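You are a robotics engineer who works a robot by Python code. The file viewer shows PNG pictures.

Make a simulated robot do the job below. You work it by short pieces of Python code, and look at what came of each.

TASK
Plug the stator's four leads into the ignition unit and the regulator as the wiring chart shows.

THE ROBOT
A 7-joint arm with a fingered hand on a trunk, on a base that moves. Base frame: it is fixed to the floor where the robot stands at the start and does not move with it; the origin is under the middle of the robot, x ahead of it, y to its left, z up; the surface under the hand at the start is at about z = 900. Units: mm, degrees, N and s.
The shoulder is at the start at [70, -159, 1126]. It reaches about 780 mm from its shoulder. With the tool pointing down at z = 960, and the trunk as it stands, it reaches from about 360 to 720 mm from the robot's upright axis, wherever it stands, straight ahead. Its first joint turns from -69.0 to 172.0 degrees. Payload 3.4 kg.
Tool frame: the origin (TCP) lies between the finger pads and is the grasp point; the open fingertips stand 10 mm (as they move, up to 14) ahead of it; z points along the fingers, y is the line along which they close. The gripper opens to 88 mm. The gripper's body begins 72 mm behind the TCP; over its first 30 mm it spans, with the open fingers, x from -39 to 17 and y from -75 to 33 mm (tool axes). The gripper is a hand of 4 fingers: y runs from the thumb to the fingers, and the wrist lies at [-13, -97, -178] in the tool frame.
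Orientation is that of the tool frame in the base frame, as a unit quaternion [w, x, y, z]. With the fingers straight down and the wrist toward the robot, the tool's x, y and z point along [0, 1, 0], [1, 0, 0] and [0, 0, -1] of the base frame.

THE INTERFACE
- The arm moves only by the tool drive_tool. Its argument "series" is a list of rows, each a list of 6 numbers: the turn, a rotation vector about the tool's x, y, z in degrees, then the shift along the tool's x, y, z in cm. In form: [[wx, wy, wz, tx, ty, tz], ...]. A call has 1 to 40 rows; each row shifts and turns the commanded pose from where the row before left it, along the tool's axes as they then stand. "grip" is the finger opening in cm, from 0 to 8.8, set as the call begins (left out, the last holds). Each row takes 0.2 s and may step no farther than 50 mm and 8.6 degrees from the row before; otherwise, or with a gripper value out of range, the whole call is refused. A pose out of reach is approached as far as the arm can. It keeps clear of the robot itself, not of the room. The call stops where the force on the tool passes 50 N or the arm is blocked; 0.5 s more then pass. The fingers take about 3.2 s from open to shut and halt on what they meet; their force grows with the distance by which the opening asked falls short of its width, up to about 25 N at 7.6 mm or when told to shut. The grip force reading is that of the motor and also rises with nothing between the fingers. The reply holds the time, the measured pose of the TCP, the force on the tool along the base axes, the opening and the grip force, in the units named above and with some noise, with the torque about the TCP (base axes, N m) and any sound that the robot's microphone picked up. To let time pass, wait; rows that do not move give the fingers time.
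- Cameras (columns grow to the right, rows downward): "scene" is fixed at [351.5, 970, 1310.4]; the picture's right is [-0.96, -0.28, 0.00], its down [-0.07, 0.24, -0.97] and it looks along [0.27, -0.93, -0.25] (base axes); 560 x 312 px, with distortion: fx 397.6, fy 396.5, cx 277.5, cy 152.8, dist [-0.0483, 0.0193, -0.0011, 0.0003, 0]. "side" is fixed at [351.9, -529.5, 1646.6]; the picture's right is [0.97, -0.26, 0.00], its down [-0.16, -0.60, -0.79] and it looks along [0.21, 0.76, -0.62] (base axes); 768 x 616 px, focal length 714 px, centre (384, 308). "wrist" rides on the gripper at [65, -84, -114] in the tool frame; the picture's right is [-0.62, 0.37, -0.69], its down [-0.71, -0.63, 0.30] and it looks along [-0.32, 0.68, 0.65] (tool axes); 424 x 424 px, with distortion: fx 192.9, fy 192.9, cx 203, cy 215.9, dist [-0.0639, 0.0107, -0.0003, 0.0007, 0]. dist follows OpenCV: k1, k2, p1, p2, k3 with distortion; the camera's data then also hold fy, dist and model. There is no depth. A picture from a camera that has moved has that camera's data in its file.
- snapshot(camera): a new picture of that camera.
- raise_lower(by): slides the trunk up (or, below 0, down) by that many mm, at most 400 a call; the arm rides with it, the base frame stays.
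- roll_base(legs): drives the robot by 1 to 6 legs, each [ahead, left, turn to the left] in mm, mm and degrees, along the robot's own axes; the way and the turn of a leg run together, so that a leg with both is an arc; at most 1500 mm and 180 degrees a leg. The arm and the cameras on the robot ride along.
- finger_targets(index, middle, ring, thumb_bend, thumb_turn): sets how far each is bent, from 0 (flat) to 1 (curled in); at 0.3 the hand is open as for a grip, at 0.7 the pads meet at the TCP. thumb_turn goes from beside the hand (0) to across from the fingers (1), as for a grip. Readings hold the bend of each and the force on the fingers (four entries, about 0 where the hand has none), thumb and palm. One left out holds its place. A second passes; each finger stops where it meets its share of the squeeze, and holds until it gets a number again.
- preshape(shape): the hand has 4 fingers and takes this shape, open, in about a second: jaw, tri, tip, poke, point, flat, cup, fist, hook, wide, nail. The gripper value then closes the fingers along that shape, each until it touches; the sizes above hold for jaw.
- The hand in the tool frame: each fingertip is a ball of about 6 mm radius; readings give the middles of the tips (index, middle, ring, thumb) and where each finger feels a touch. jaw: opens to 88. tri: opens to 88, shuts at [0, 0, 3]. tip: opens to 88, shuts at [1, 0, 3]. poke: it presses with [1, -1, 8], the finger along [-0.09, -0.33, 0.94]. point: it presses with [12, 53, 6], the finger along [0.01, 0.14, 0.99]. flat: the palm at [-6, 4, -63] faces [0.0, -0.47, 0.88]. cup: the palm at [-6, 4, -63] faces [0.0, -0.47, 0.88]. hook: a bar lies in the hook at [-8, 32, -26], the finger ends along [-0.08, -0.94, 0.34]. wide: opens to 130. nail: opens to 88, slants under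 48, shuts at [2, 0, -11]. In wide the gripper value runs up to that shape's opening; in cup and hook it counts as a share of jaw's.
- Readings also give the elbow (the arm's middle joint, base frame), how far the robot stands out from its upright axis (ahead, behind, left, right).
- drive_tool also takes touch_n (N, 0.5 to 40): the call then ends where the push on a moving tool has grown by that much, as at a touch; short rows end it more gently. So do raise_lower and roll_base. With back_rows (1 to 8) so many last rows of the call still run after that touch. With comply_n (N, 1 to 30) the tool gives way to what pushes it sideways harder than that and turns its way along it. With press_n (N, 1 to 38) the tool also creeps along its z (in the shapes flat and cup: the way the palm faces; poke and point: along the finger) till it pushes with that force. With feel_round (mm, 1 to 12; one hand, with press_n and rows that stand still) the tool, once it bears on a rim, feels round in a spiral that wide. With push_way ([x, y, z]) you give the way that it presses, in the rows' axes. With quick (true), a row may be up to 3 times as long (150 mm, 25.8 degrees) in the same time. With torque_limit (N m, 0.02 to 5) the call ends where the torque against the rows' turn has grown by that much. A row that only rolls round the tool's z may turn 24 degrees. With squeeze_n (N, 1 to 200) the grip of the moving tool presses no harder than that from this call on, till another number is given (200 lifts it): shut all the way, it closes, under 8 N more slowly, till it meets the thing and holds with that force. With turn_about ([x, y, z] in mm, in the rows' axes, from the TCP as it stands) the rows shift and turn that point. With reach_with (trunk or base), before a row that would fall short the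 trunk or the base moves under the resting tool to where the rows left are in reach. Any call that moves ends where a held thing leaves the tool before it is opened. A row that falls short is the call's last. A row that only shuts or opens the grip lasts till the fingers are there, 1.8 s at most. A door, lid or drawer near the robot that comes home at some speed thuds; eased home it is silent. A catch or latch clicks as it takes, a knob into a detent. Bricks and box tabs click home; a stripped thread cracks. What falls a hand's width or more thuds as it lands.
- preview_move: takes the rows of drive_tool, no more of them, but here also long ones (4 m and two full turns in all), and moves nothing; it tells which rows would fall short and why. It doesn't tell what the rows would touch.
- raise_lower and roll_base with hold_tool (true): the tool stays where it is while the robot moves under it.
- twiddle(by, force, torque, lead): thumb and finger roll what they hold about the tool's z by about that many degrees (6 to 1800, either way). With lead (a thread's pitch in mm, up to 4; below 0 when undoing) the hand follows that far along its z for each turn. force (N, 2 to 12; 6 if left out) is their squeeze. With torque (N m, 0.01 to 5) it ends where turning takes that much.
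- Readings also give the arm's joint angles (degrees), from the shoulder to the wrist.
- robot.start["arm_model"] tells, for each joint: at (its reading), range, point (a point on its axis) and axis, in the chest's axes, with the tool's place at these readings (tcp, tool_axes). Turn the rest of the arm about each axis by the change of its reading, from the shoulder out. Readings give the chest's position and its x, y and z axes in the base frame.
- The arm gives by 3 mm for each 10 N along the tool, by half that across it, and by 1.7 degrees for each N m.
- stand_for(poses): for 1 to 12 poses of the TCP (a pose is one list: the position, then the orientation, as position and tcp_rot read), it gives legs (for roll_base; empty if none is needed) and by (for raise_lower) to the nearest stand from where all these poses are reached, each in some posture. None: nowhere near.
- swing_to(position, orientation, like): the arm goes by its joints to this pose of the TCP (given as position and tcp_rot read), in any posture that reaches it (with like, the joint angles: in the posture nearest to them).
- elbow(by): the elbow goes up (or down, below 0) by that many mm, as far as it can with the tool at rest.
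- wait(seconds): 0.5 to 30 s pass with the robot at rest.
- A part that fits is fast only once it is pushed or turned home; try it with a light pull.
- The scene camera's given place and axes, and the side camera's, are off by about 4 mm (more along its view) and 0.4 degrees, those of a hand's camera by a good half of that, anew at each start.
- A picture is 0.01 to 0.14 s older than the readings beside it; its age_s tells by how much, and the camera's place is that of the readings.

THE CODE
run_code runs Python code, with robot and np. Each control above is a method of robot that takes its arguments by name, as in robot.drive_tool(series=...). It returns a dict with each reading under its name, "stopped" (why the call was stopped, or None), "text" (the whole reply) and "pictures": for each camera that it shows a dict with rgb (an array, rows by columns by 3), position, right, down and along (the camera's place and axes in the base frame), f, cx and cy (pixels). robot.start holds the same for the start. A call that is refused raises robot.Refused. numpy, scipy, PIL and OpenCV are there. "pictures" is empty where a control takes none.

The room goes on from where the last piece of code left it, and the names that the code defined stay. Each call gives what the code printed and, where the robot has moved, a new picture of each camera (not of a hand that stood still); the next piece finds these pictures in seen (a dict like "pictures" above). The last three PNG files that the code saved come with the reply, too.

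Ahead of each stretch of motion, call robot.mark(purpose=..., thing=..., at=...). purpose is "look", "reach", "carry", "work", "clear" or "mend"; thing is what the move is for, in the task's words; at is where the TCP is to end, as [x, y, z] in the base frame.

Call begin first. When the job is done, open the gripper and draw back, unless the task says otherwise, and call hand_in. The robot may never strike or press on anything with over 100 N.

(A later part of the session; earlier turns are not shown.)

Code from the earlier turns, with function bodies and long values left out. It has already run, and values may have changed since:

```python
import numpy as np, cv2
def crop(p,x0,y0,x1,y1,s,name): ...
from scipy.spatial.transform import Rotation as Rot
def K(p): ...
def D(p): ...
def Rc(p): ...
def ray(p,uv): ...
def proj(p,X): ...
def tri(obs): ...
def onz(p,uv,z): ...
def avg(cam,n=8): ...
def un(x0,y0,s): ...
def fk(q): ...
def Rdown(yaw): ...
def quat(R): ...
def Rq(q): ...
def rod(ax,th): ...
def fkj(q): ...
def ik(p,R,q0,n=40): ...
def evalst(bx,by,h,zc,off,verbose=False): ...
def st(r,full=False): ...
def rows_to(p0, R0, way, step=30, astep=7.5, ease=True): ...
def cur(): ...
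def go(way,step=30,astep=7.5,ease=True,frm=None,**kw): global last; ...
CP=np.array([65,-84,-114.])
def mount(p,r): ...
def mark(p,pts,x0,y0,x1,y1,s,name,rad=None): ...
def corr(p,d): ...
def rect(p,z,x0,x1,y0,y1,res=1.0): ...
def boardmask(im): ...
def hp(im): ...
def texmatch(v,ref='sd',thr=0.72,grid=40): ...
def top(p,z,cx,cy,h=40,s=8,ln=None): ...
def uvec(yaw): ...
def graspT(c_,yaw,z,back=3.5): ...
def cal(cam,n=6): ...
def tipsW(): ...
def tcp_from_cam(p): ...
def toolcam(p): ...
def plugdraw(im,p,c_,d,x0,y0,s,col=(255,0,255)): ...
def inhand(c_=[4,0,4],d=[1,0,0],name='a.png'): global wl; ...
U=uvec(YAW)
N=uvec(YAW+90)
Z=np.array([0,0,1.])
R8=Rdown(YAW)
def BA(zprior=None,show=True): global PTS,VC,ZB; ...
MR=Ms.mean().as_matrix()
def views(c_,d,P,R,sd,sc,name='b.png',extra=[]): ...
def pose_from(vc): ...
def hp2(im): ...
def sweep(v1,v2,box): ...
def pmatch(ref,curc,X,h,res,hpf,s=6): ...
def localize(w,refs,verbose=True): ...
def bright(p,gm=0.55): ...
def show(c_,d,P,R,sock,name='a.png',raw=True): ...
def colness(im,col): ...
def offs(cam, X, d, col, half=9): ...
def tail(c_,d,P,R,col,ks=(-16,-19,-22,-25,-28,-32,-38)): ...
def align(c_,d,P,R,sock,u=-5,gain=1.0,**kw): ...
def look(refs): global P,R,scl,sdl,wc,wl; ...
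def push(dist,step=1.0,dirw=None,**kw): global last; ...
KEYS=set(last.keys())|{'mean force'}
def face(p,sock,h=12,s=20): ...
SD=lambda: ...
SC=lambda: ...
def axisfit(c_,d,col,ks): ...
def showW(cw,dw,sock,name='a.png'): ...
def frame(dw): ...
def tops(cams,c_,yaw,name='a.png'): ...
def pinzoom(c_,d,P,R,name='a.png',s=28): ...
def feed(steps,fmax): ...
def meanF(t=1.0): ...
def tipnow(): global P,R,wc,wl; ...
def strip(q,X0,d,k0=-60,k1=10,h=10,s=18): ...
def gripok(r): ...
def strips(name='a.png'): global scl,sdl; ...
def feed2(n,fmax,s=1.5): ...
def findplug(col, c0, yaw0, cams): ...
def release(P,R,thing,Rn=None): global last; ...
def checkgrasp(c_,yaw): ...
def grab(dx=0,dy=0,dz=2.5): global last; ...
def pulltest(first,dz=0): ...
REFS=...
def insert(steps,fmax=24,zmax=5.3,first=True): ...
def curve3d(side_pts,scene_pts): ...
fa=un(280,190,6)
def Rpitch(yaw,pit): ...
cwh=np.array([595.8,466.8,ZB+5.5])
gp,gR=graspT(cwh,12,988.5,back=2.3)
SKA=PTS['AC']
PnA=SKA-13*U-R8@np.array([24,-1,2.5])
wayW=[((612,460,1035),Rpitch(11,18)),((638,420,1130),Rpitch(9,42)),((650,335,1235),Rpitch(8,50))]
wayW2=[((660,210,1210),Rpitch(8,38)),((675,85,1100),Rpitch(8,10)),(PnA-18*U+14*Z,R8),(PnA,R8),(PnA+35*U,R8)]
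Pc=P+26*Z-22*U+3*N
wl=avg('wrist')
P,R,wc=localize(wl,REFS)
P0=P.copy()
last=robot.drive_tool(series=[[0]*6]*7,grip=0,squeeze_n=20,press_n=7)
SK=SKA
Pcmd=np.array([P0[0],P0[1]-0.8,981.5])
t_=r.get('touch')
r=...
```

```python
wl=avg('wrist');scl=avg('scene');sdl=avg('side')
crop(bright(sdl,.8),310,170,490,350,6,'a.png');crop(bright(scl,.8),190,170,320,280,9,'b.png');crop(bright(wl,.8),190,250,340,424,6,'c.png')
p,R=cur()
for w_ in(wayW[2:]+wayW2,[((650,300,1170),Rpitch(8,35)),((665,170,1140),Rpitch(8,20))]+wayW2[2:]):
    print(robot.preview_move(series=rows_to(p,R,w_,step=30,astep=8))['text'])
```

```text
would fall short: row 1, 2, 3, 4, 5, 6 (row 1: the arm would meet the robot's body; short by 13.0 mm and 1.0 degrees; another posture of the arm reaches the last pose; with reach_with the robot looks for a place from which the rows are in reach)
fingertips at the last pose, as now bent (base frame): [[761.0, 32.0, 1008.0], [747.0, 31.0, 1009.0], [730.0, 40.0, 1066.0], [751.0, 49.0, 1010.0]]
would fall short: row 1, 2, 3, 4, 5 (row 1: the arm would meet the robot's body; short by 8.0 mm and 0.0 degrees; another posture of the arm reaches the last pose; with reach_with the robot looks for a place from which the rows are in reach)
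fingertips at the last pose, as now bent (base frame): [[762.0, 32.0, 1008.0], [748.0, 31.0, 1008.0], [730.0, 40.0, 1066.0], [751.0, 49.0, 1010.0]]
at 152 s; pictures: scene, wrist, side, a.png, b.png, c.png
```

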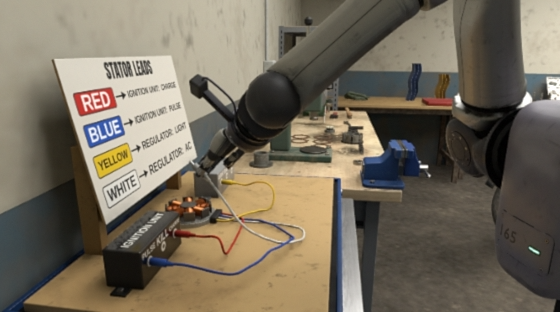

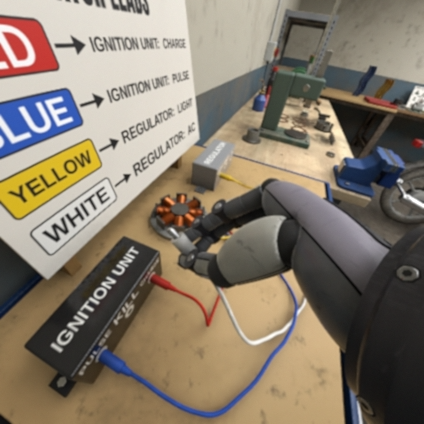

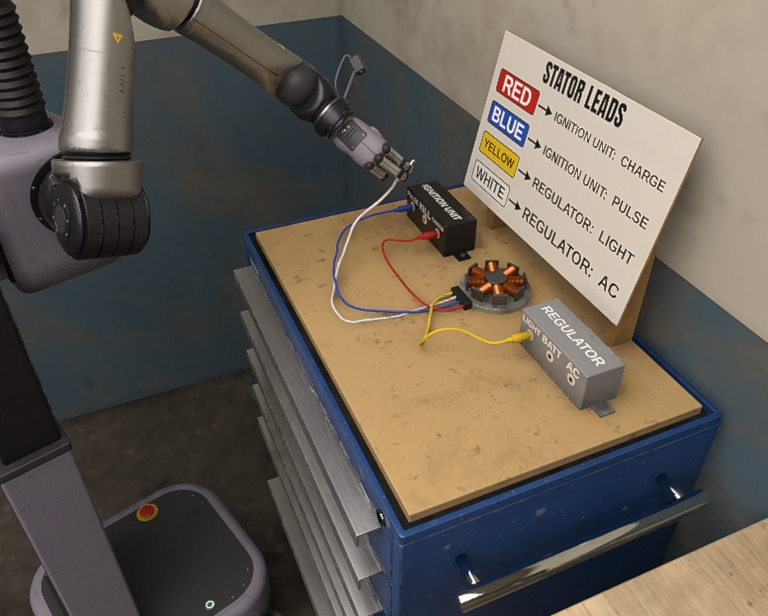

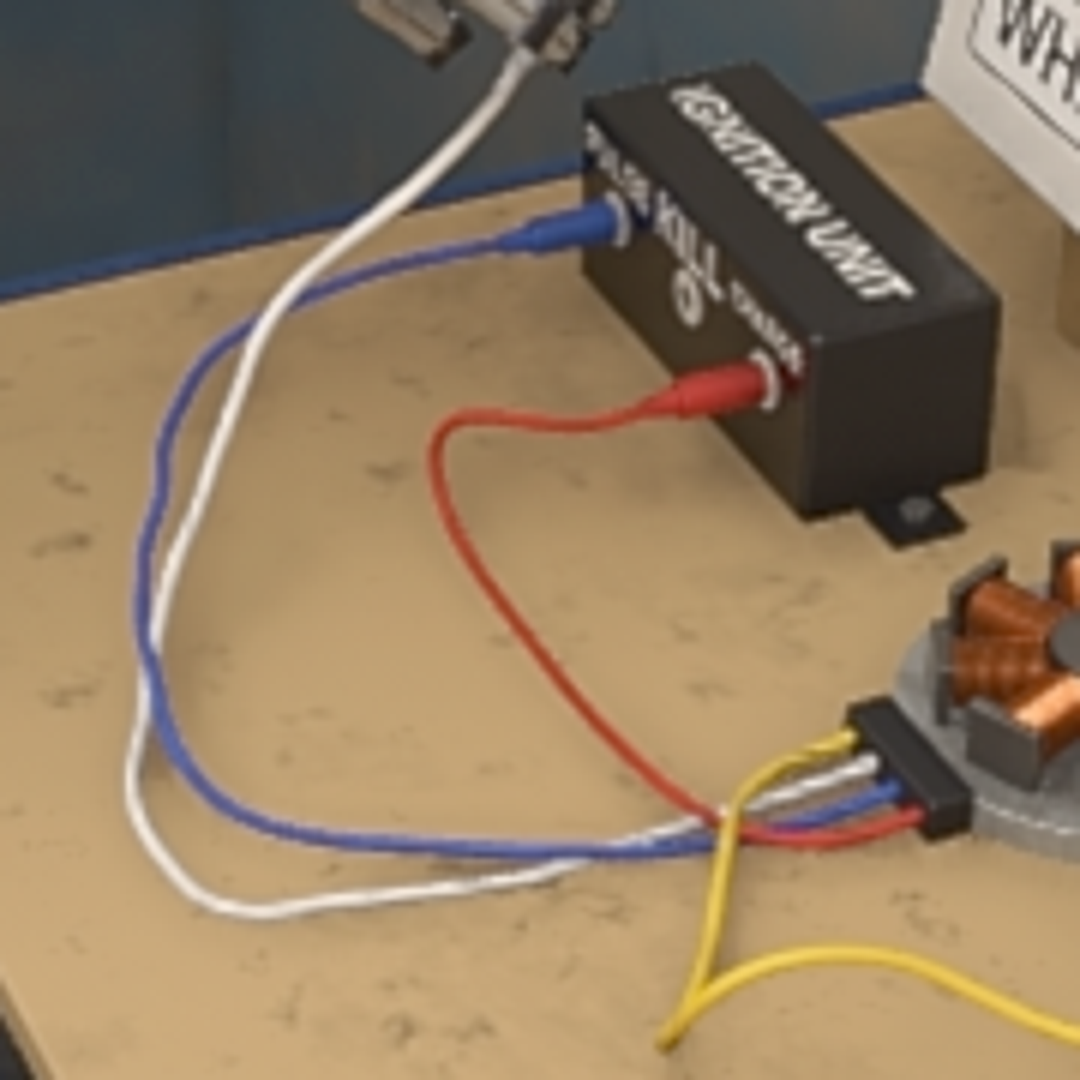

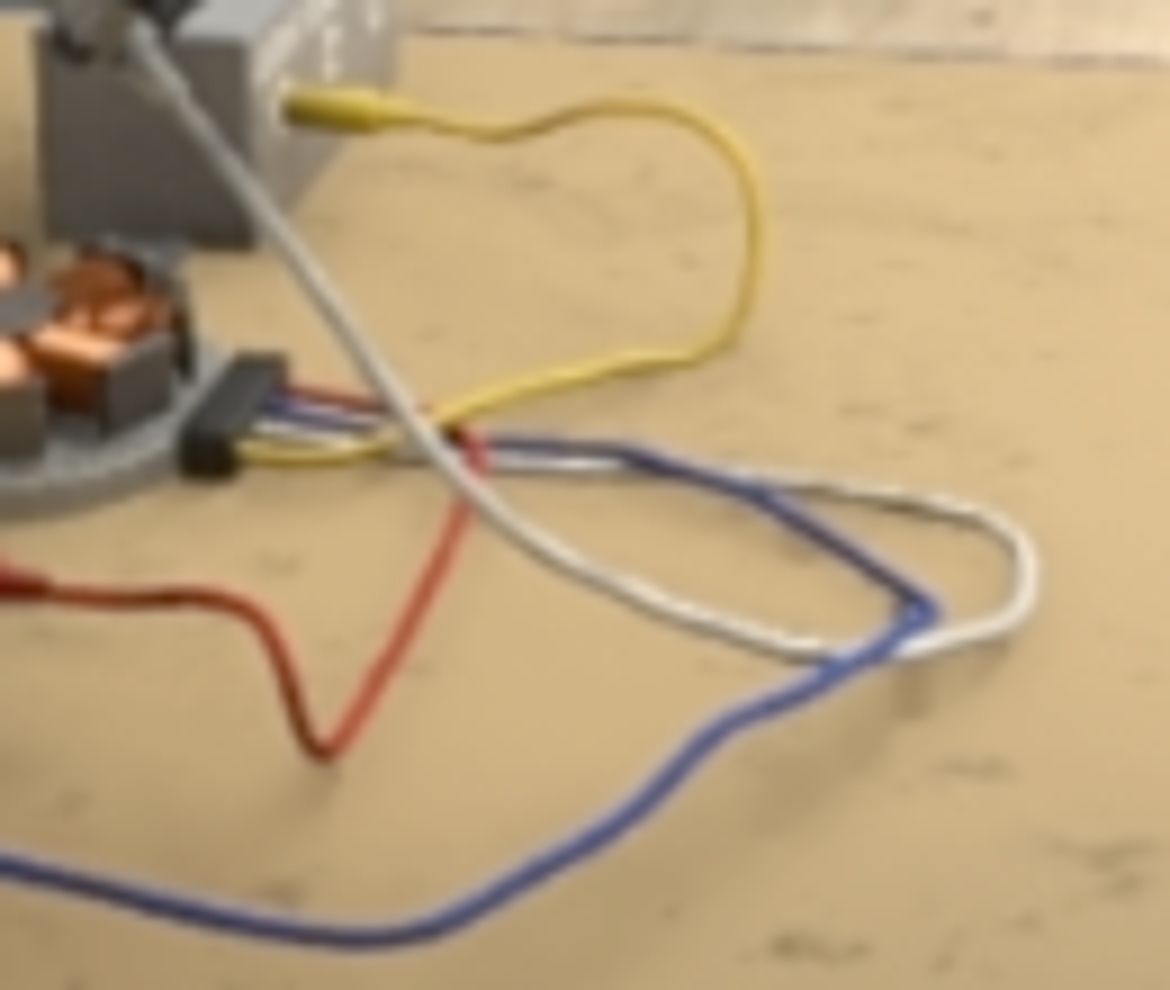

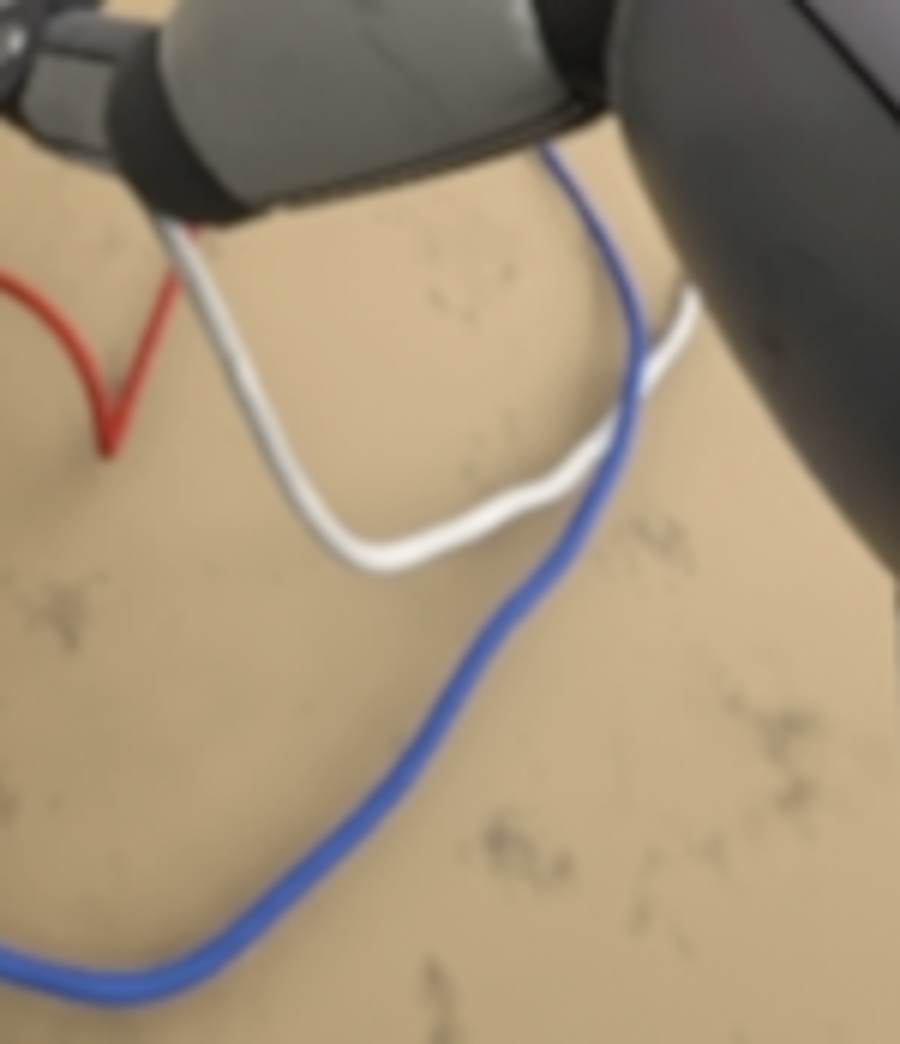

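```python
cands={'A':[((665,410,1170),Rpitch(9,30)),((685,370,1270),Rpitch(8,25))],
'B':[((675,415,1160),Rpitch(5,32)),((700,380,1270),Rpitch(0,30))],
'C':[((680,410,1150),Rpitch(9,30)),((705,370,1260),Rpitch(8,25))],
'D':[((670,410,1150),Rpitch(9,25)),((690,370,1270),Rpitch(8,15))]}
rest=[((690,230,1240),Rpitch(8,20)),((685,90,1110),Rpitch(8,8)),(PnA-18*U+14*Z,R8),(PnA,R8)]
for k,w_ in cands.items():
    print(k,robot.preview_move(series=rows_to(p,R,w_+rest,step=25,astep=7))['text'].split('\n')[0])
```

```text
A every row is in reach
B every row is in reach
C every row is in reach
D every row is in reach
at 152 s; pictures: scene, wrist, side
```

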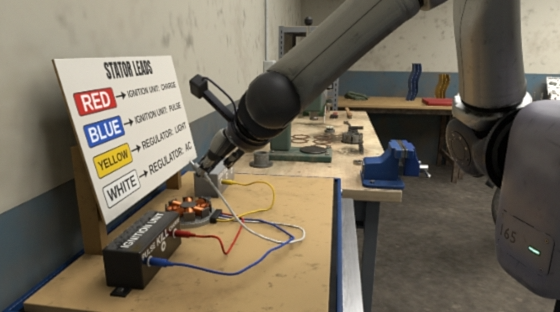

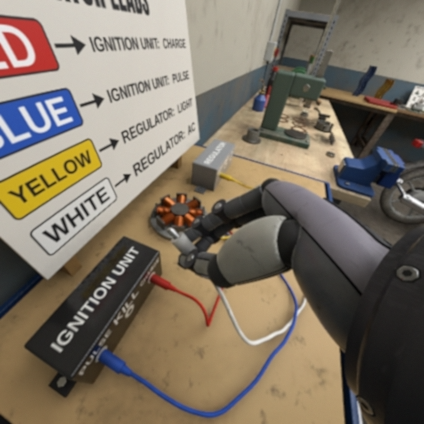

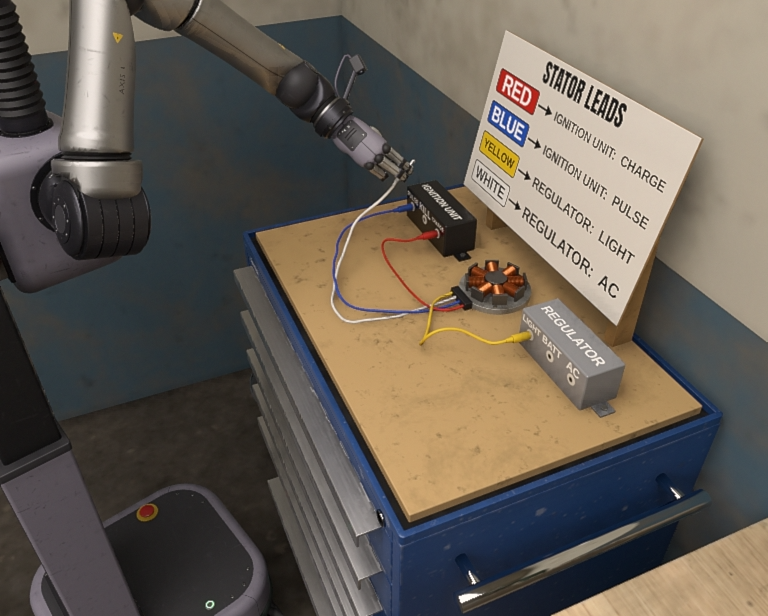

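```python
topW=((695,365,1265),Rpitch(8,27))
r=go([((670,410,1165),Rpitch(9,31)),topW],step=20,astep=6,frm=(np.array(wayW[1][0],float),wayW[1][1]));print(r['fingertips'],r.get('touch'),r['joint angles'])
wl=avg('wrist');scl=avg('scene');sdl=avg('side')
crop(bright(sdl,.8),310,90,510,350,5,'a.png');crop(bright(scl,.8),170,100,320,280,6,'b.png')
```

```text
t 154.4 stop None pos [696.0, 366.8, 1265.9] yaw 8.0 z [0.453, 0.065, -0.889] F [-0.8, 0.4, -0.2] w 2.6 ff [9.0, 8.1, 0.1, 0.0, 16.6, 0.0]
[[9.2, 9.5, 3.4], [-8.6, 6.7, 2.0], [-22.3, -3.8, -55.0], [2.4, -8.4, 1.9]] [[9.3, 5.3, 3.7], [-8.8, 3.8, 4.6], None, [2.1, -5.3, 3.6]] [162.5, 3.5, -1.0, 82.6, -48.6, -71.4, 126.5]
at 155 s; pictures: scene, wrist, side, a.png, b.png
```

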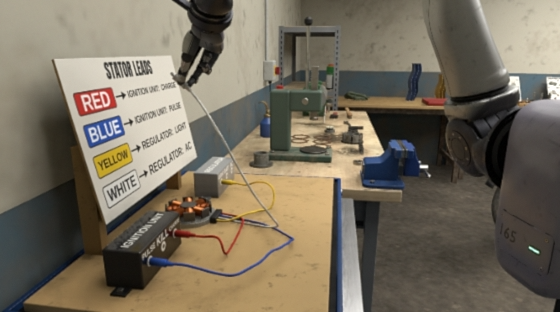

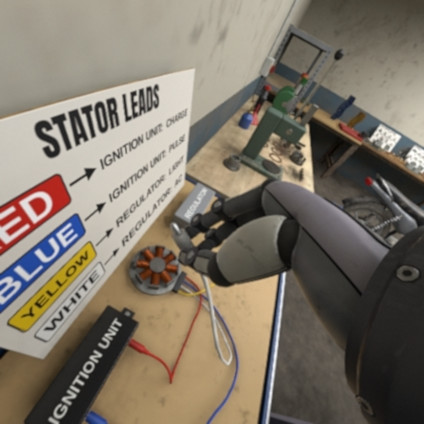

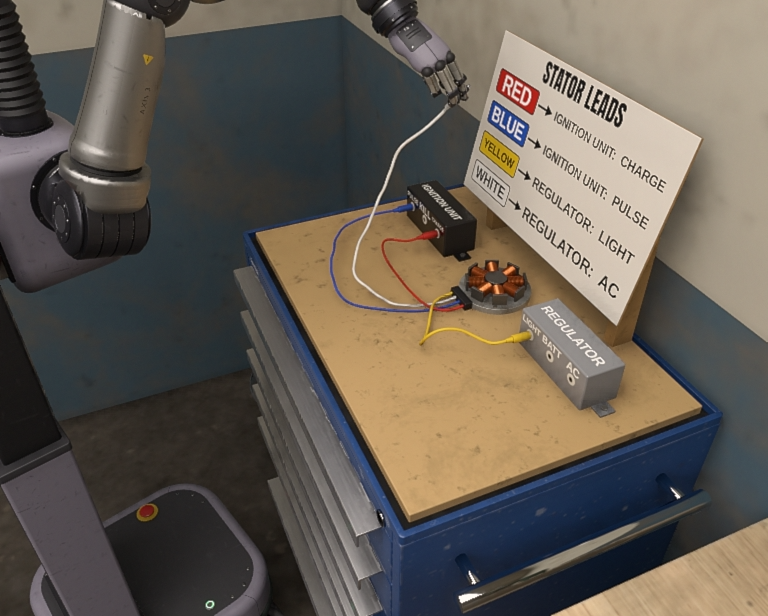

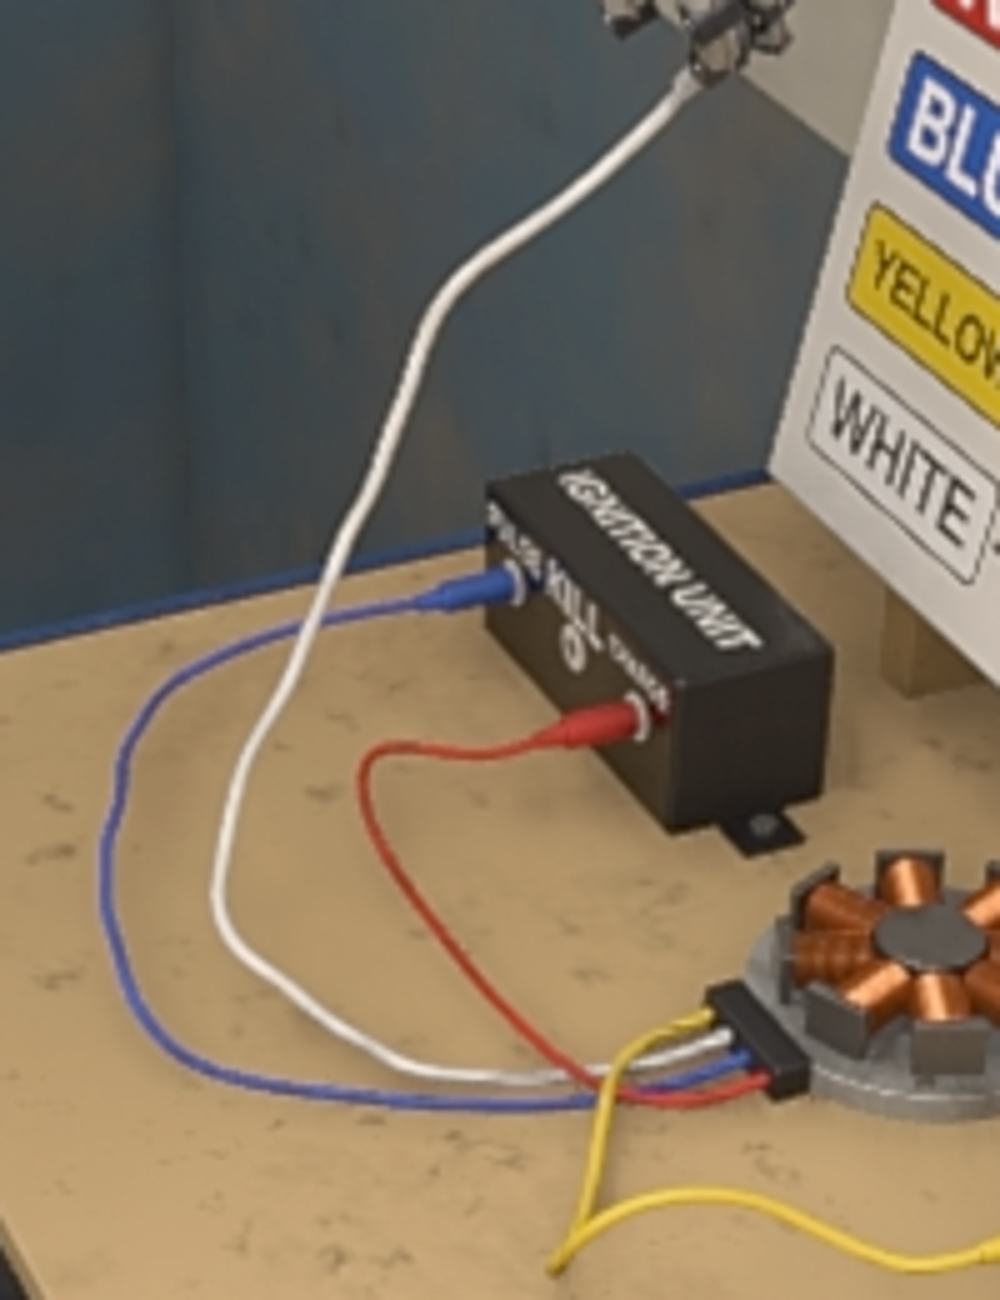

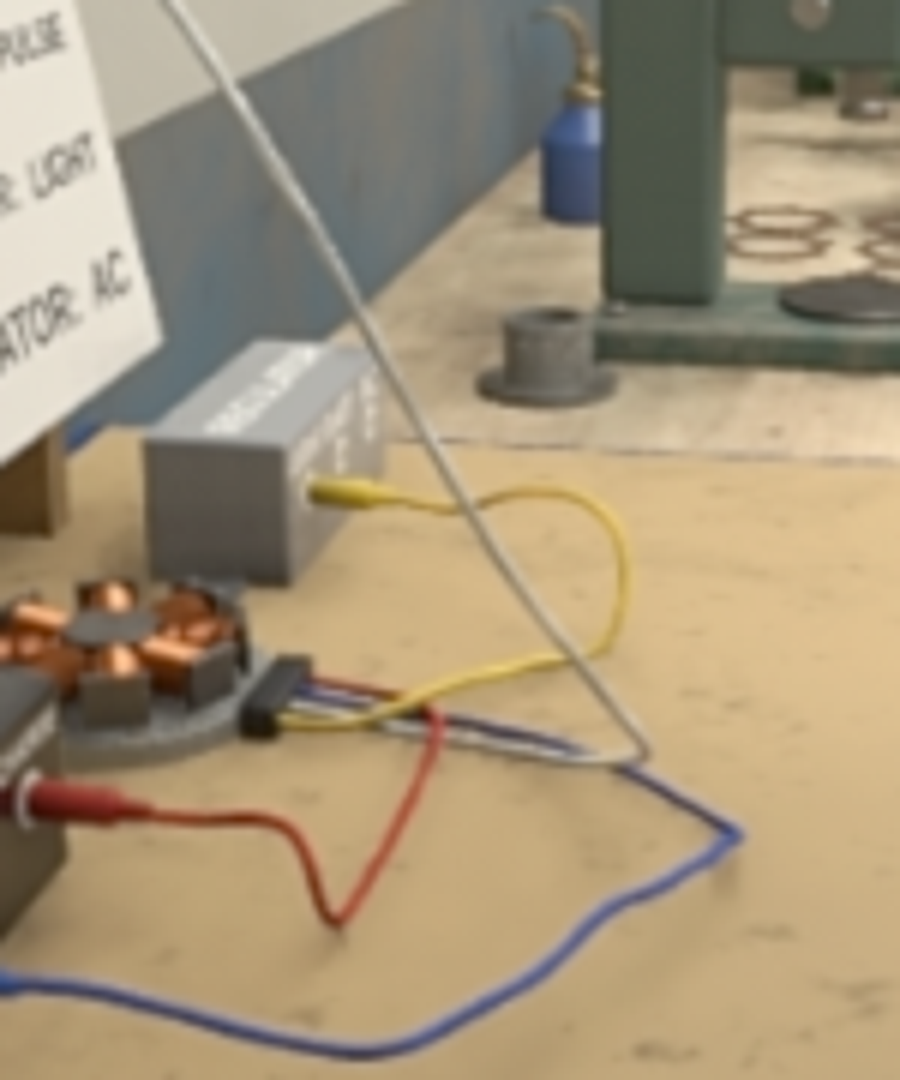

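```python
r=go([((675,230,1225),Rpitch(9,21)),((660,85,1110),Rpitch(10,9)),(PnA-28*U+16*Z+3*N,Rpitch(10,2)),(PnA,Rpitch(10,2))],step=23,astep=6,frm=(np.array(topW[0],float),topW[1]));print(r['joint angles'])
cT=np.array([2,-1,3.2]);dT=np.array([1,0.05,0.])
REFS=['w1','sd'];look(REFS);tail(cT,dT,P,R,'white',ks=(-13,-16,-19,-22));show(cT,dT,P,R,SK)
```

```text
t 156.4 stop stopped in row 8: the held thing left the tool; the commanded pose is now the measured one pos [674.3, 233.0, 1225.4] yaw 9.1 z [0.358, 0.058, -0.932] F [-0.3, -0.1, 0.5] w 0.0 ff [0.0, 0.0, 0.1, 0.0, 0.0, 0.1]
[169.7, 6.9, -20.5, 96.3, -46.7, -56.1, 112.6]
n 17 top 10 rms 0.36 P [ 674.25  231.13 1223.93] yaw 8.92 [ 35.64   5.87 -93.25]
[[6.8, 3.2, 3.8], [-7.4, 2.8, 4.3], [-20.2, -5.6, -47.3], [-0.3, -3.8, 3.6]] None 6.5
-13 side -6.9 (w 4.2) scene -6.7 (w 4.8) tool [-11.08   0.27  10.42]
-16 side -6.6 (w 5.0) scene -0.9 (w 8.0) tool [-14.35   5.67   5.7 ]
-19 side -8.2 (w 1.8) scene 6.3 (w 5.4) tool [-17.83  15.22   0.26]
-22 side -8.1 (w 1.8) scene 7.5 (w 3.2) tool [-20.88  16.14  -0.7 ]
tip rel socket (u,n,z) [-28.   199.37 219.89] dir yaw/pitch [-2.29 21.14]
at 156 s; pictures: scene, wrist, side, a.png
```

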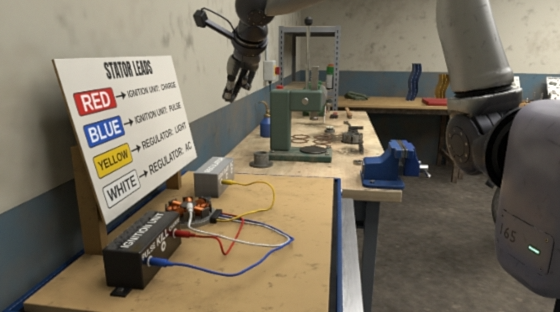

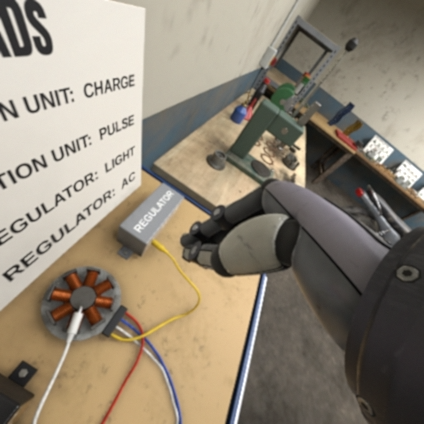

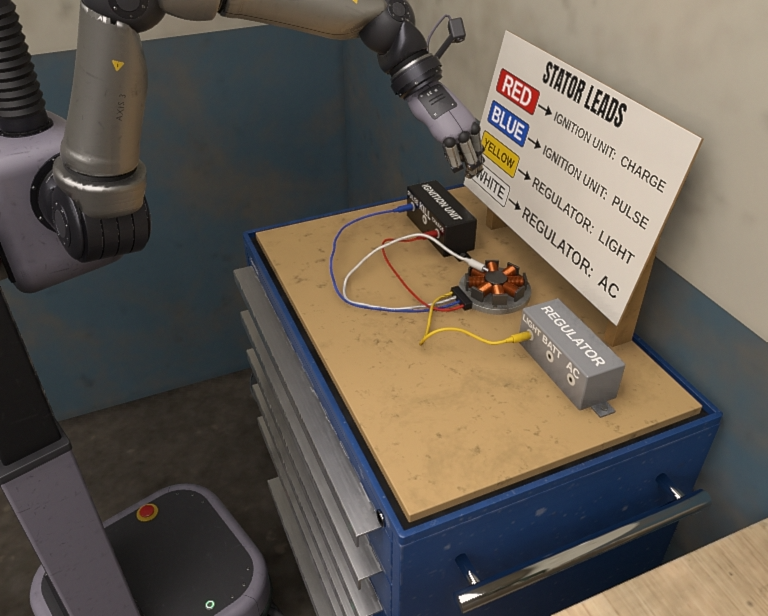

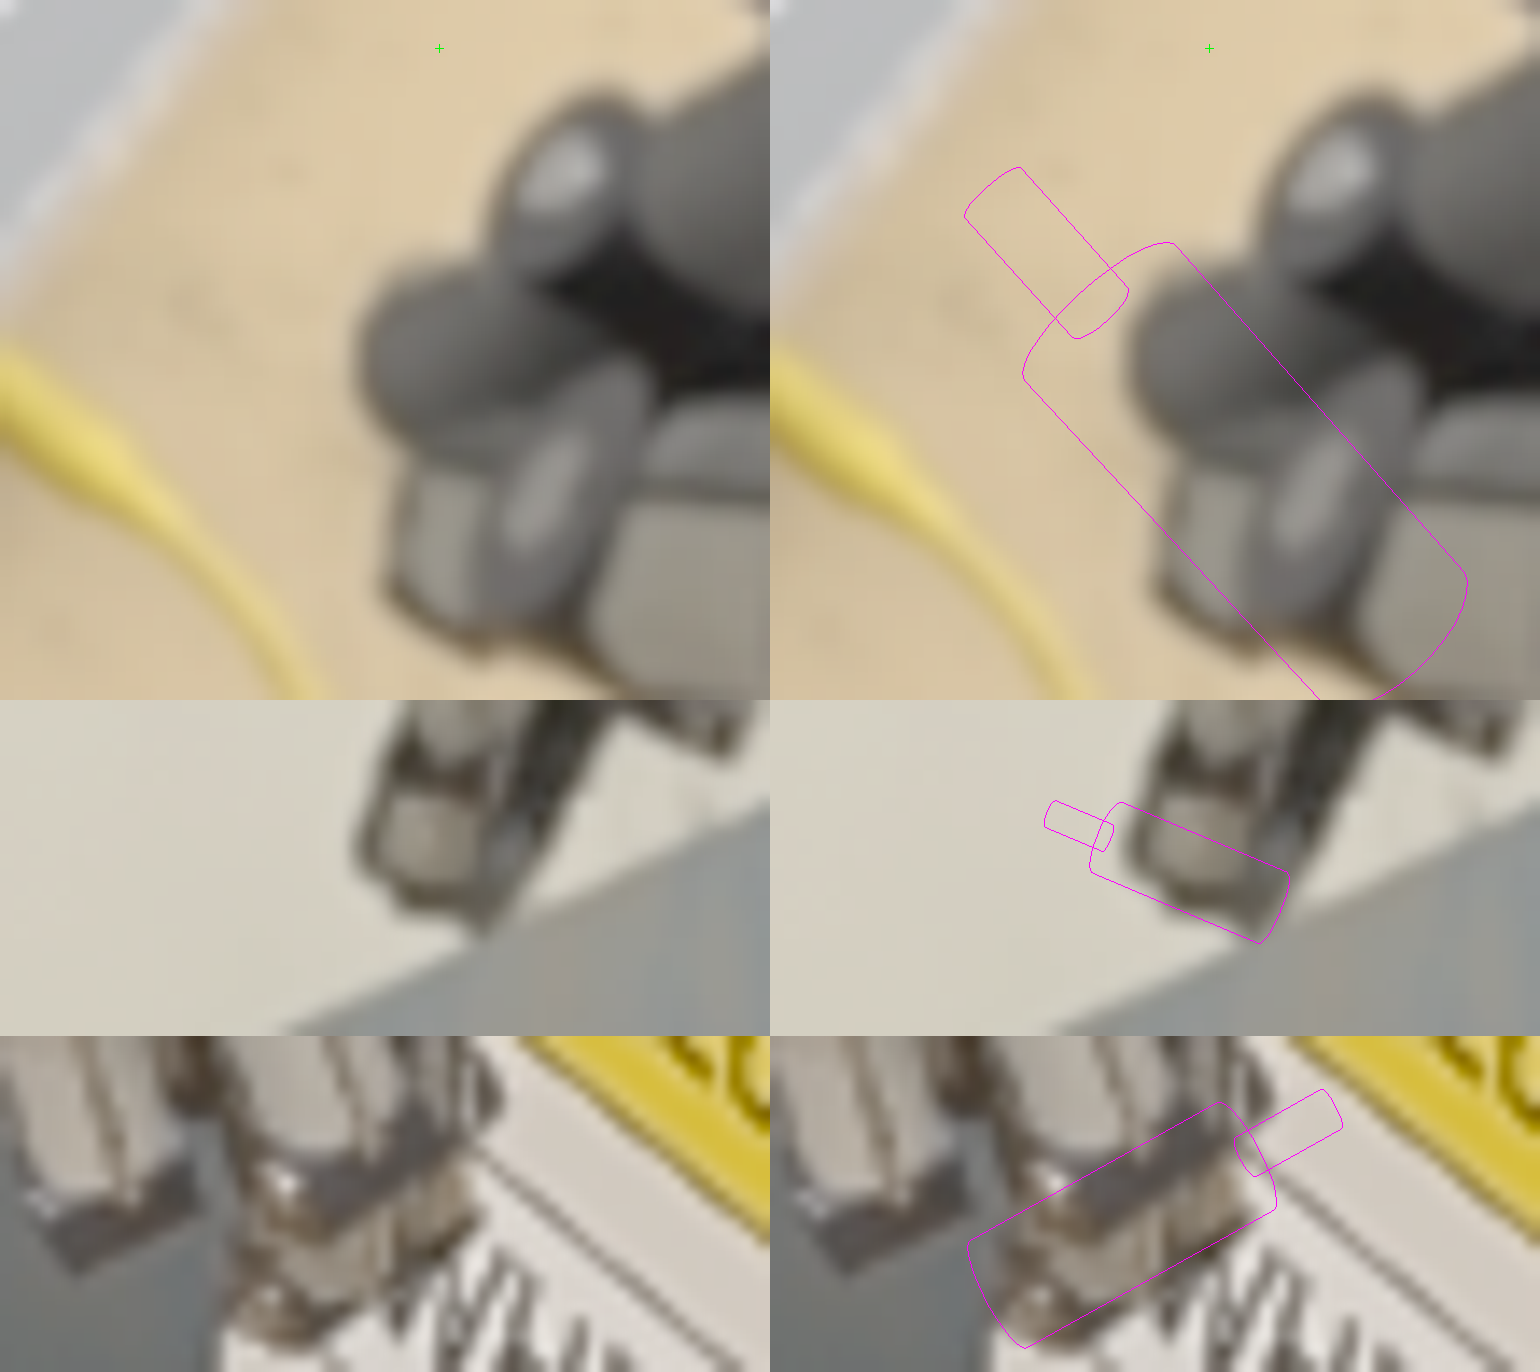

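```python
print(last['text'])
look(REFS)
crop(bright(sdl,.8),400,220,540,330,9,'a.png');crop(bright(scl,.8),160,185,240,250,14,'b.png');crop(bright(wl,.8),20,255,150,400,7,'c.png')
```

```text
time_s: 156.4
position: [674.3, 233.0, 1225.4]
tcp_rot: [-0.015, 0.98, 0.078, 0.184]
force: [-0.3, -0.1, 0.5]
torque: [0.01, 0.0, -0.04]
gripper_width: 0.0
finger_force: 6.5
shape: tri
bend: [0.7, 0.71, 0.95, 0.7, 1.0]
finger forces: [0.0, 0.0, 0.1, 0.0, 0.0, 0.1]
fingertips: [[6.8, 3.2, 3.8], [-7.4, 2.8, 4.3], [-20.2, -5.6, -47.3], [-0.3, -3.8, 3.6]]
joint angles: [169.7, 6.9, -20.5, 96.3, -46.7, -56.1, 112.6]
elbow: [294.0, 296.3, 1453.2]
joints allow a turn about the tool's z of: [110.0, -30.0]
trunk travel left (down, up): [-808.0, 32.0]
robot x, y, heading: [82.5, 421.9, 24.6]
stands out: [523.0, 250.0, 262.0, 452.0]
chest position: [80.9, 418.4, 1185.6]
chest axes: [[0.9081, 0.4188, -0.0002], [-0.4188, 0.9081, 0.0015], [0.0008, -0.0013, 1.0]]
heard: thud
stopped in row 8: the held thing left the tool; the commanded pose is now the measured one
n 17 top 10 rms 0.3 P [ 674.24  231.13 1223.99] yaw 8.93 [ 35.61   5.87 -93.26]
[[6.8, 3.2, 3.8], [-7.4, 2.8, 4.3], [-20.2, -5.6, -47.3], [-0.3, -3.8, 3.6]] None 6.5
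at 156 s; pictures: a.png, b.png, c.png
```

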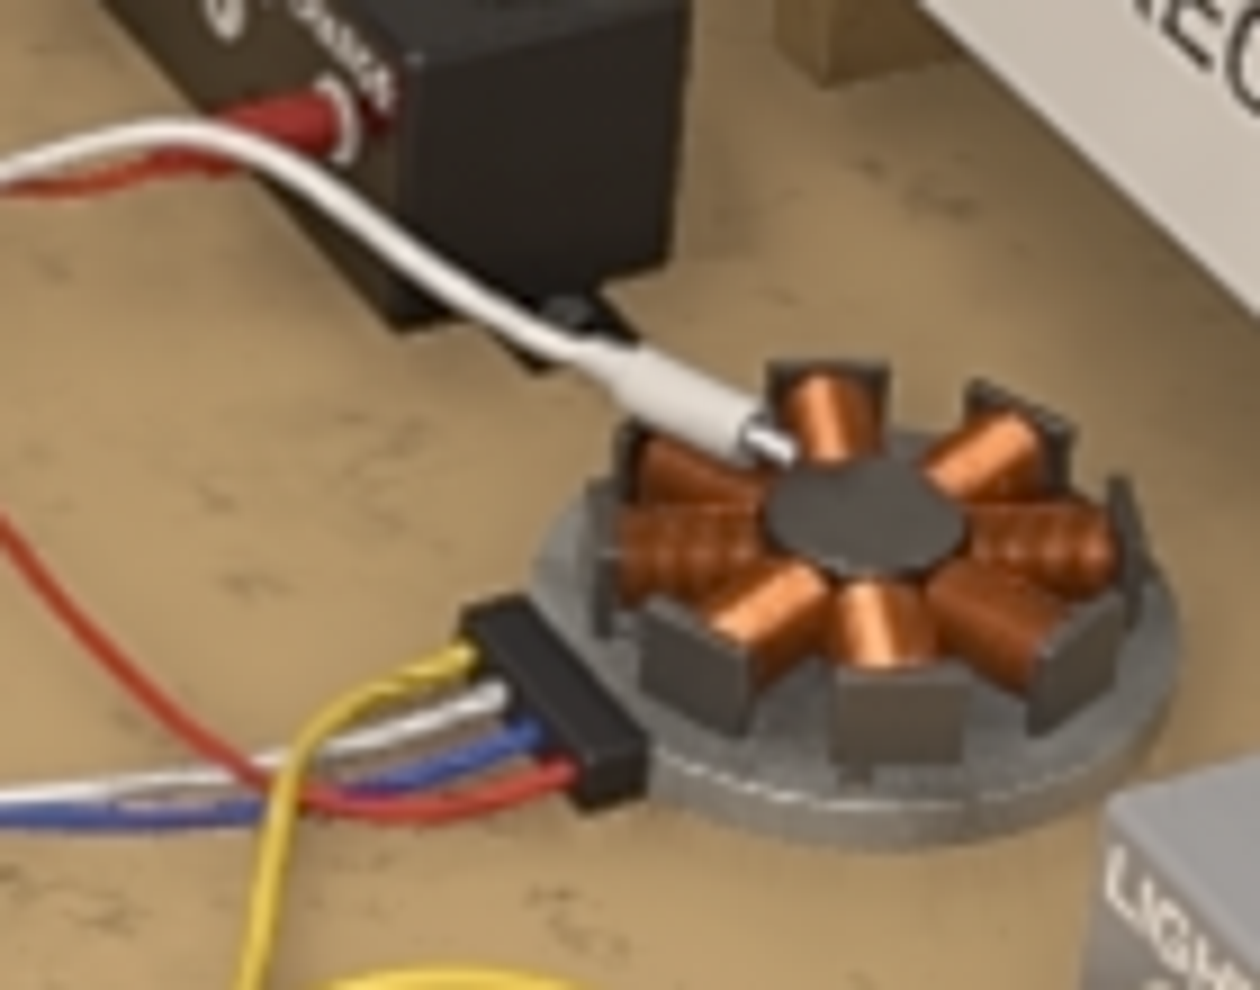

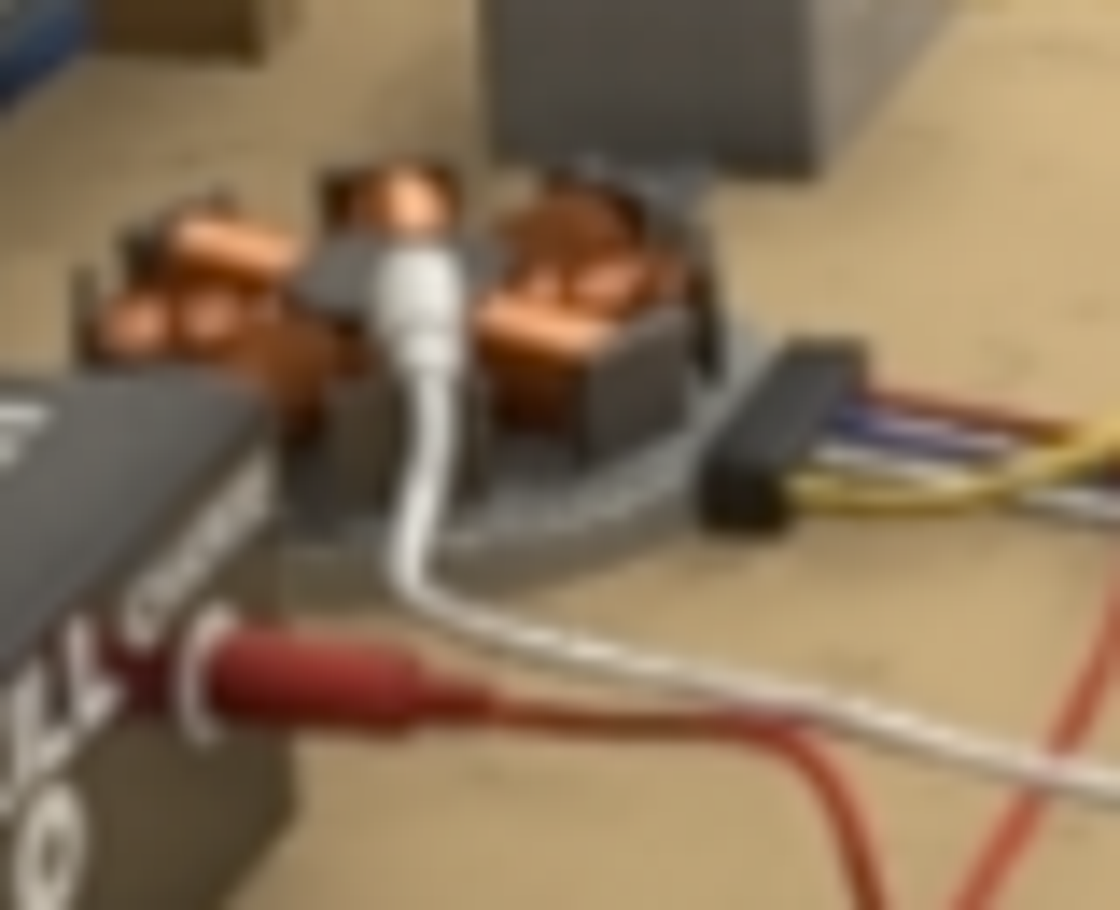

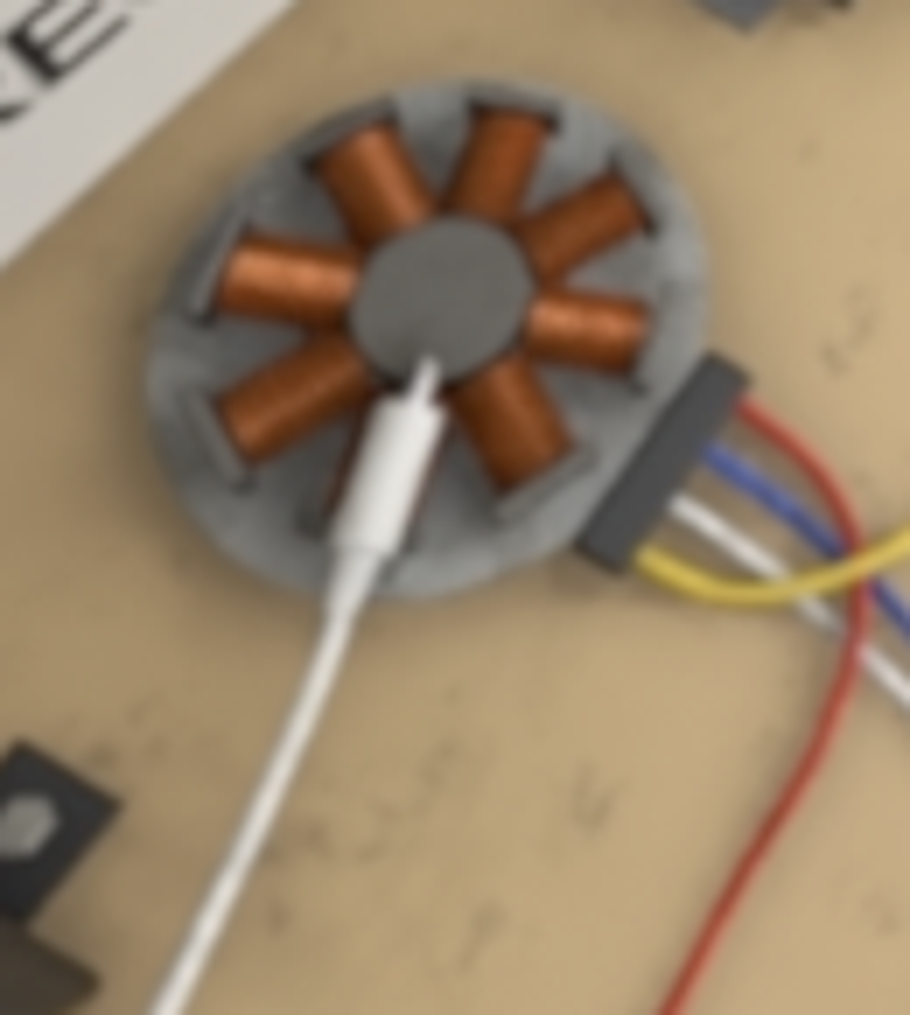

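```python
fa=un(400,220,9);fb=un(160,185,14);fc=un(20,255,7)
Xf,e1=tri([(SD(),fa(748,433)),(wc,fc(414,402))]);Xr,e2=tri([(SD(),fa(632,375)),(wc,fc(360,545))]);Xt,e3=tri([(SD(),fa(797,458)),(wc,fc(432,355))]);Xe,e4=tri([(SD(),fa(580,350)),(wc,fc(338,615))])
print(Xt,Xf,Xr,Xe,e1,e2,e3,e4)
dW=(Xt-Xe)/np.linalg.norm(Xt-Xe);cW=(Xf+Xr)/2;print(cW,dW,np.degrees(np.arctan2(dW[1],dW[0])))
print('hub',tri([(SD(),fa(866,517)),(wc,fc(443,298))]))
print('cable');curve3d([(456,255),(445,246),(432,238),(420,234),(405,237),(385,245),(360,262),(345,285)],[fb(432,380),fb(425,480),fb(405,570),fb(450,620),fb(650,680),fb(850,720),(240,242),(260,245),(278,246),(291,240)])
CH=np.array([tri([(VC['sd'],a_),(VC['sc'],b_)])[0] for a_,b_ in[((506,31),(53,59)),((701,138),(175,55)),((616,325),(197,158)),((464,184),(106,225))]]);print(CH)
cn=np.linalg.svd(CH-CH.mean(0))[2][2];cn*=-np.sign(cn[0]);print(cn)
yawW=np.degrees(np.arctan2(dW[1],dW[0]))
for dyaw in(0,10,20):
  for roll in(0,15,25,35):
    Rg=Rdown(yawW+dyaw)@Rot.from_euler('x',roll,degrees=True).as_matrix();Pg=cW-Rg@np.array([1.5,-1,2.5])
    cam=Pg+Rg@CP;wr=Pg+Rg@np.array([-13,-97,-178]);camback=cam-25*Rg@MR[2]
    print(dyaw,roll,'cam',cam.round(),round((cam-CH.mean(0))@cn),round((camback-CH.mean(0))@cn),'wrist',wr.round(),round((wr-CH.mean(0))@cn),robot.preview_move(series=rows_to(P,R,[(Pg+70*Z-10*U,Rg),(Pg,Rg)],step=30,astep=8))['text'].split('\n')[0])
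```

```text
[ 740.22  290.04 1012.69] [ 735.03  298.19 1013.41] [ 722.31  320.65 1012.75] [ 716.1   330.39 1012.64] [0.9, 0.9] [0.9, 0.9] [0.3, 0.3] [0.7, 0.7]
[ 728.67  309.42 1013.08] [ 0.51 -0.86  0.  ] -59.12416586686129
hub (array([ 749.37,  280.5 , 1005.15]), [0.1, 0.1])
cable
[ 708.  346. 1010.] 0.1
[ 697.  368. 1015.] 0.1
[ 684.  395. 1016.] 0.1
[ 668.  410. 1018.] 0.3
[ 642.  411. 1015.] 0.0
[ 607.  405. 1008.] 0.5
[561. 389. 995.] 0.5
[528. 352. 981.] 0.3
[[ 825.9   503.24 1301.77]
 [ 878.84   82.12 1305.13]
 [ 832.21   82.7  1047.55]
 [ 772.71  495.36 1048.73]]
[-0.97 -0.13  0.19]
0 0 cam [ 832.  298. 1130.] -15 -30 wrist [ 804.  371. 1194.] 16 would fall short: row 10, 13 (row 10: joint 6 at its end (1 is at the shoulder); short by 21.0 mm and 8.0 degrees; no clear posture reaches the last pose from here; it does with the base 100.0 mm ahead and 0.0 to the left; it does with the tool turned by [15.0, -26.0, 0.0] degrees about the base axes; with reach_with the robot looks for a place from which the rows are in reach)
0 15 cam [ 804.  281. 1147.] 18 8 wrist [ 761.  345. 1212.] 65 every row is in reach
0 25 cam [ 784.  268. 1154.] 41 35 wrist [ 730.  327. 1217.] 98 every row is in reach
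0 35 cam [ 762.  256. 1156.] 64 61 wrist [ 700.  309. 1216.] 129 every row is in reach
10 0 cam [ 833.  316. 1130.] -18 -33 wrist [ 792.  383. 1194.] 26 would fall short: row 9, 11 (row 9: joint 6 at its end (1 is at the shoulder); short by 8.0 mm and 3.0 degrees; no clear posture reaches the last pose from here; it does with the base 100.0 mm ahead and 0.0 to the left; it does with the tool turned by [20.0, -23.0, 0.0] degrees about the base axes; with reach_with the robot looks for a place from which the rows are in reach)
10 15 cam [ 808.  294. 1147.] 13 2 wrist [ 754.  350. 1212.] 71 every row is in reach
10 25 cam [ 790.  278. 1154.] 34 27 wrist [ 727.  327. 1217.] 101 every row is in reach
10 35 cam [ 771.  262. 1156.] 55 51 wrist [ 700.  304. 1216.] 130 every row is in reach
20 0 cam [ 830.  334. 1130.] -17 -32 wrist [ 778.  393. 1194.] 38 every row is in reach
20 15 cam [ 809.  308. 1147.] 10 -1 wrist [ 746.  354. 1212.] 77 every row is in reach
20 25 cam [ 794.  290. 1154.] 28 21 wrist [ 724.  327. 1217.] 104 every row is in reach
20 35 cam [ 779.  270. 1156.] 46 42 wrist [ 702.  299. 1216.] 129 every row is in reach
at 156 s; pictures: scene, wrist, side
```

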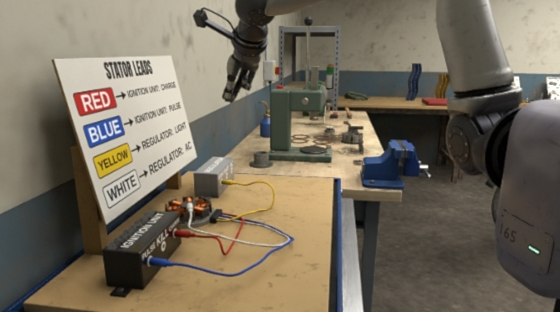

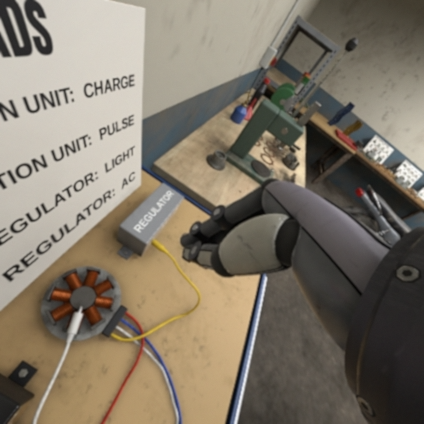

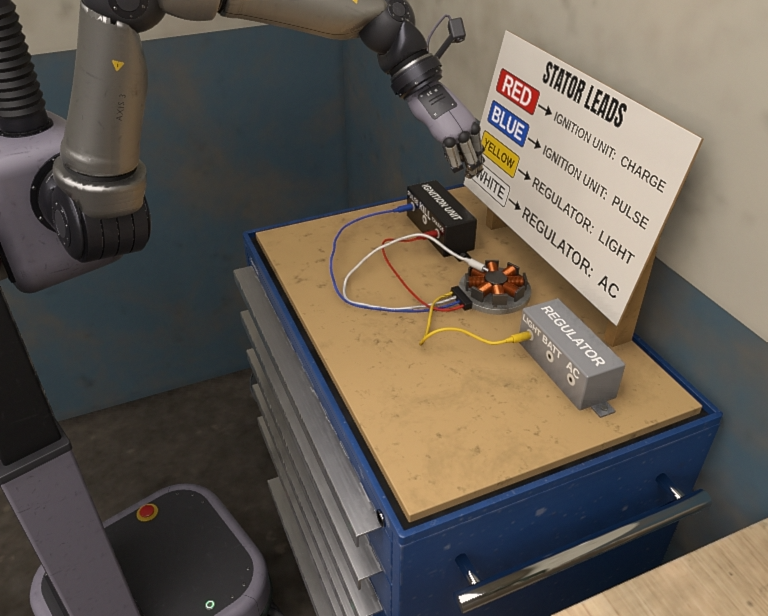

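```python
Rg=Rdown(yawW+180);Pg=cW-Rg@np.array([-0.3,-0.7,2.5])
wA=[((690,280,1130),Rpitch(70,8)),(Pg+45*Z-8*U,Rg),(Pg+6*Z,Rg)]
dropc=np.array([635,65,984.5])
wB=[(Pg+28*Z-6*U,Rg),((660,305,1100),Rdown(155)),((635,220,1115),Rdown(170)),(dropc+[0,25,70],Rdown(170)),(dropc,Rdown(170))]
wC=[(dropc+[0,0,50],Rdown(150)),(dropc+[0,0,60],Rdown(80)),(dropc+[0,0,50],Rdown(10)),(dropc,Rdown(-10))]
print(robot.preview_move(series=rows_to(P,R,wA,step=25,astep=7.5))['text'])
print(robot.preview_move(series=rows_to(P,R,wA+wB,step=30,astep=10,ease=False))['text'])
print(robot.preview_move(series=rows_to(P,R,wA+wB+wC,step=40,astep=16,ease=False))['text'])
```

```text
every row is in reach
fingertips at the last pose, as now bent (base frame): [[729.0, 319.0, 1019.0], [736.0, 306.0, 1020.0], [736.0, 290.0, 1070.0], [728.0, 310.0, 1021.0]]
every row is in reach
fingertips at the last pose, as now bent (base frame): [[631.0, 70.0, 982.0], [645.0, 66.0, 983.0], [656.0, 56.0, 1033.0], [636.0, 63.0, 984.0]]
every row is in reach
fingertips at the last pose, as now bent (base frame): [[643.0, 62.0, 982.0], [628.0, 65.0, 983.0], [617.0, 75.0, 1033.0], [637.0, 69.0, 984.0]]
at 156 s; pictures: scene, wrist, side
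```

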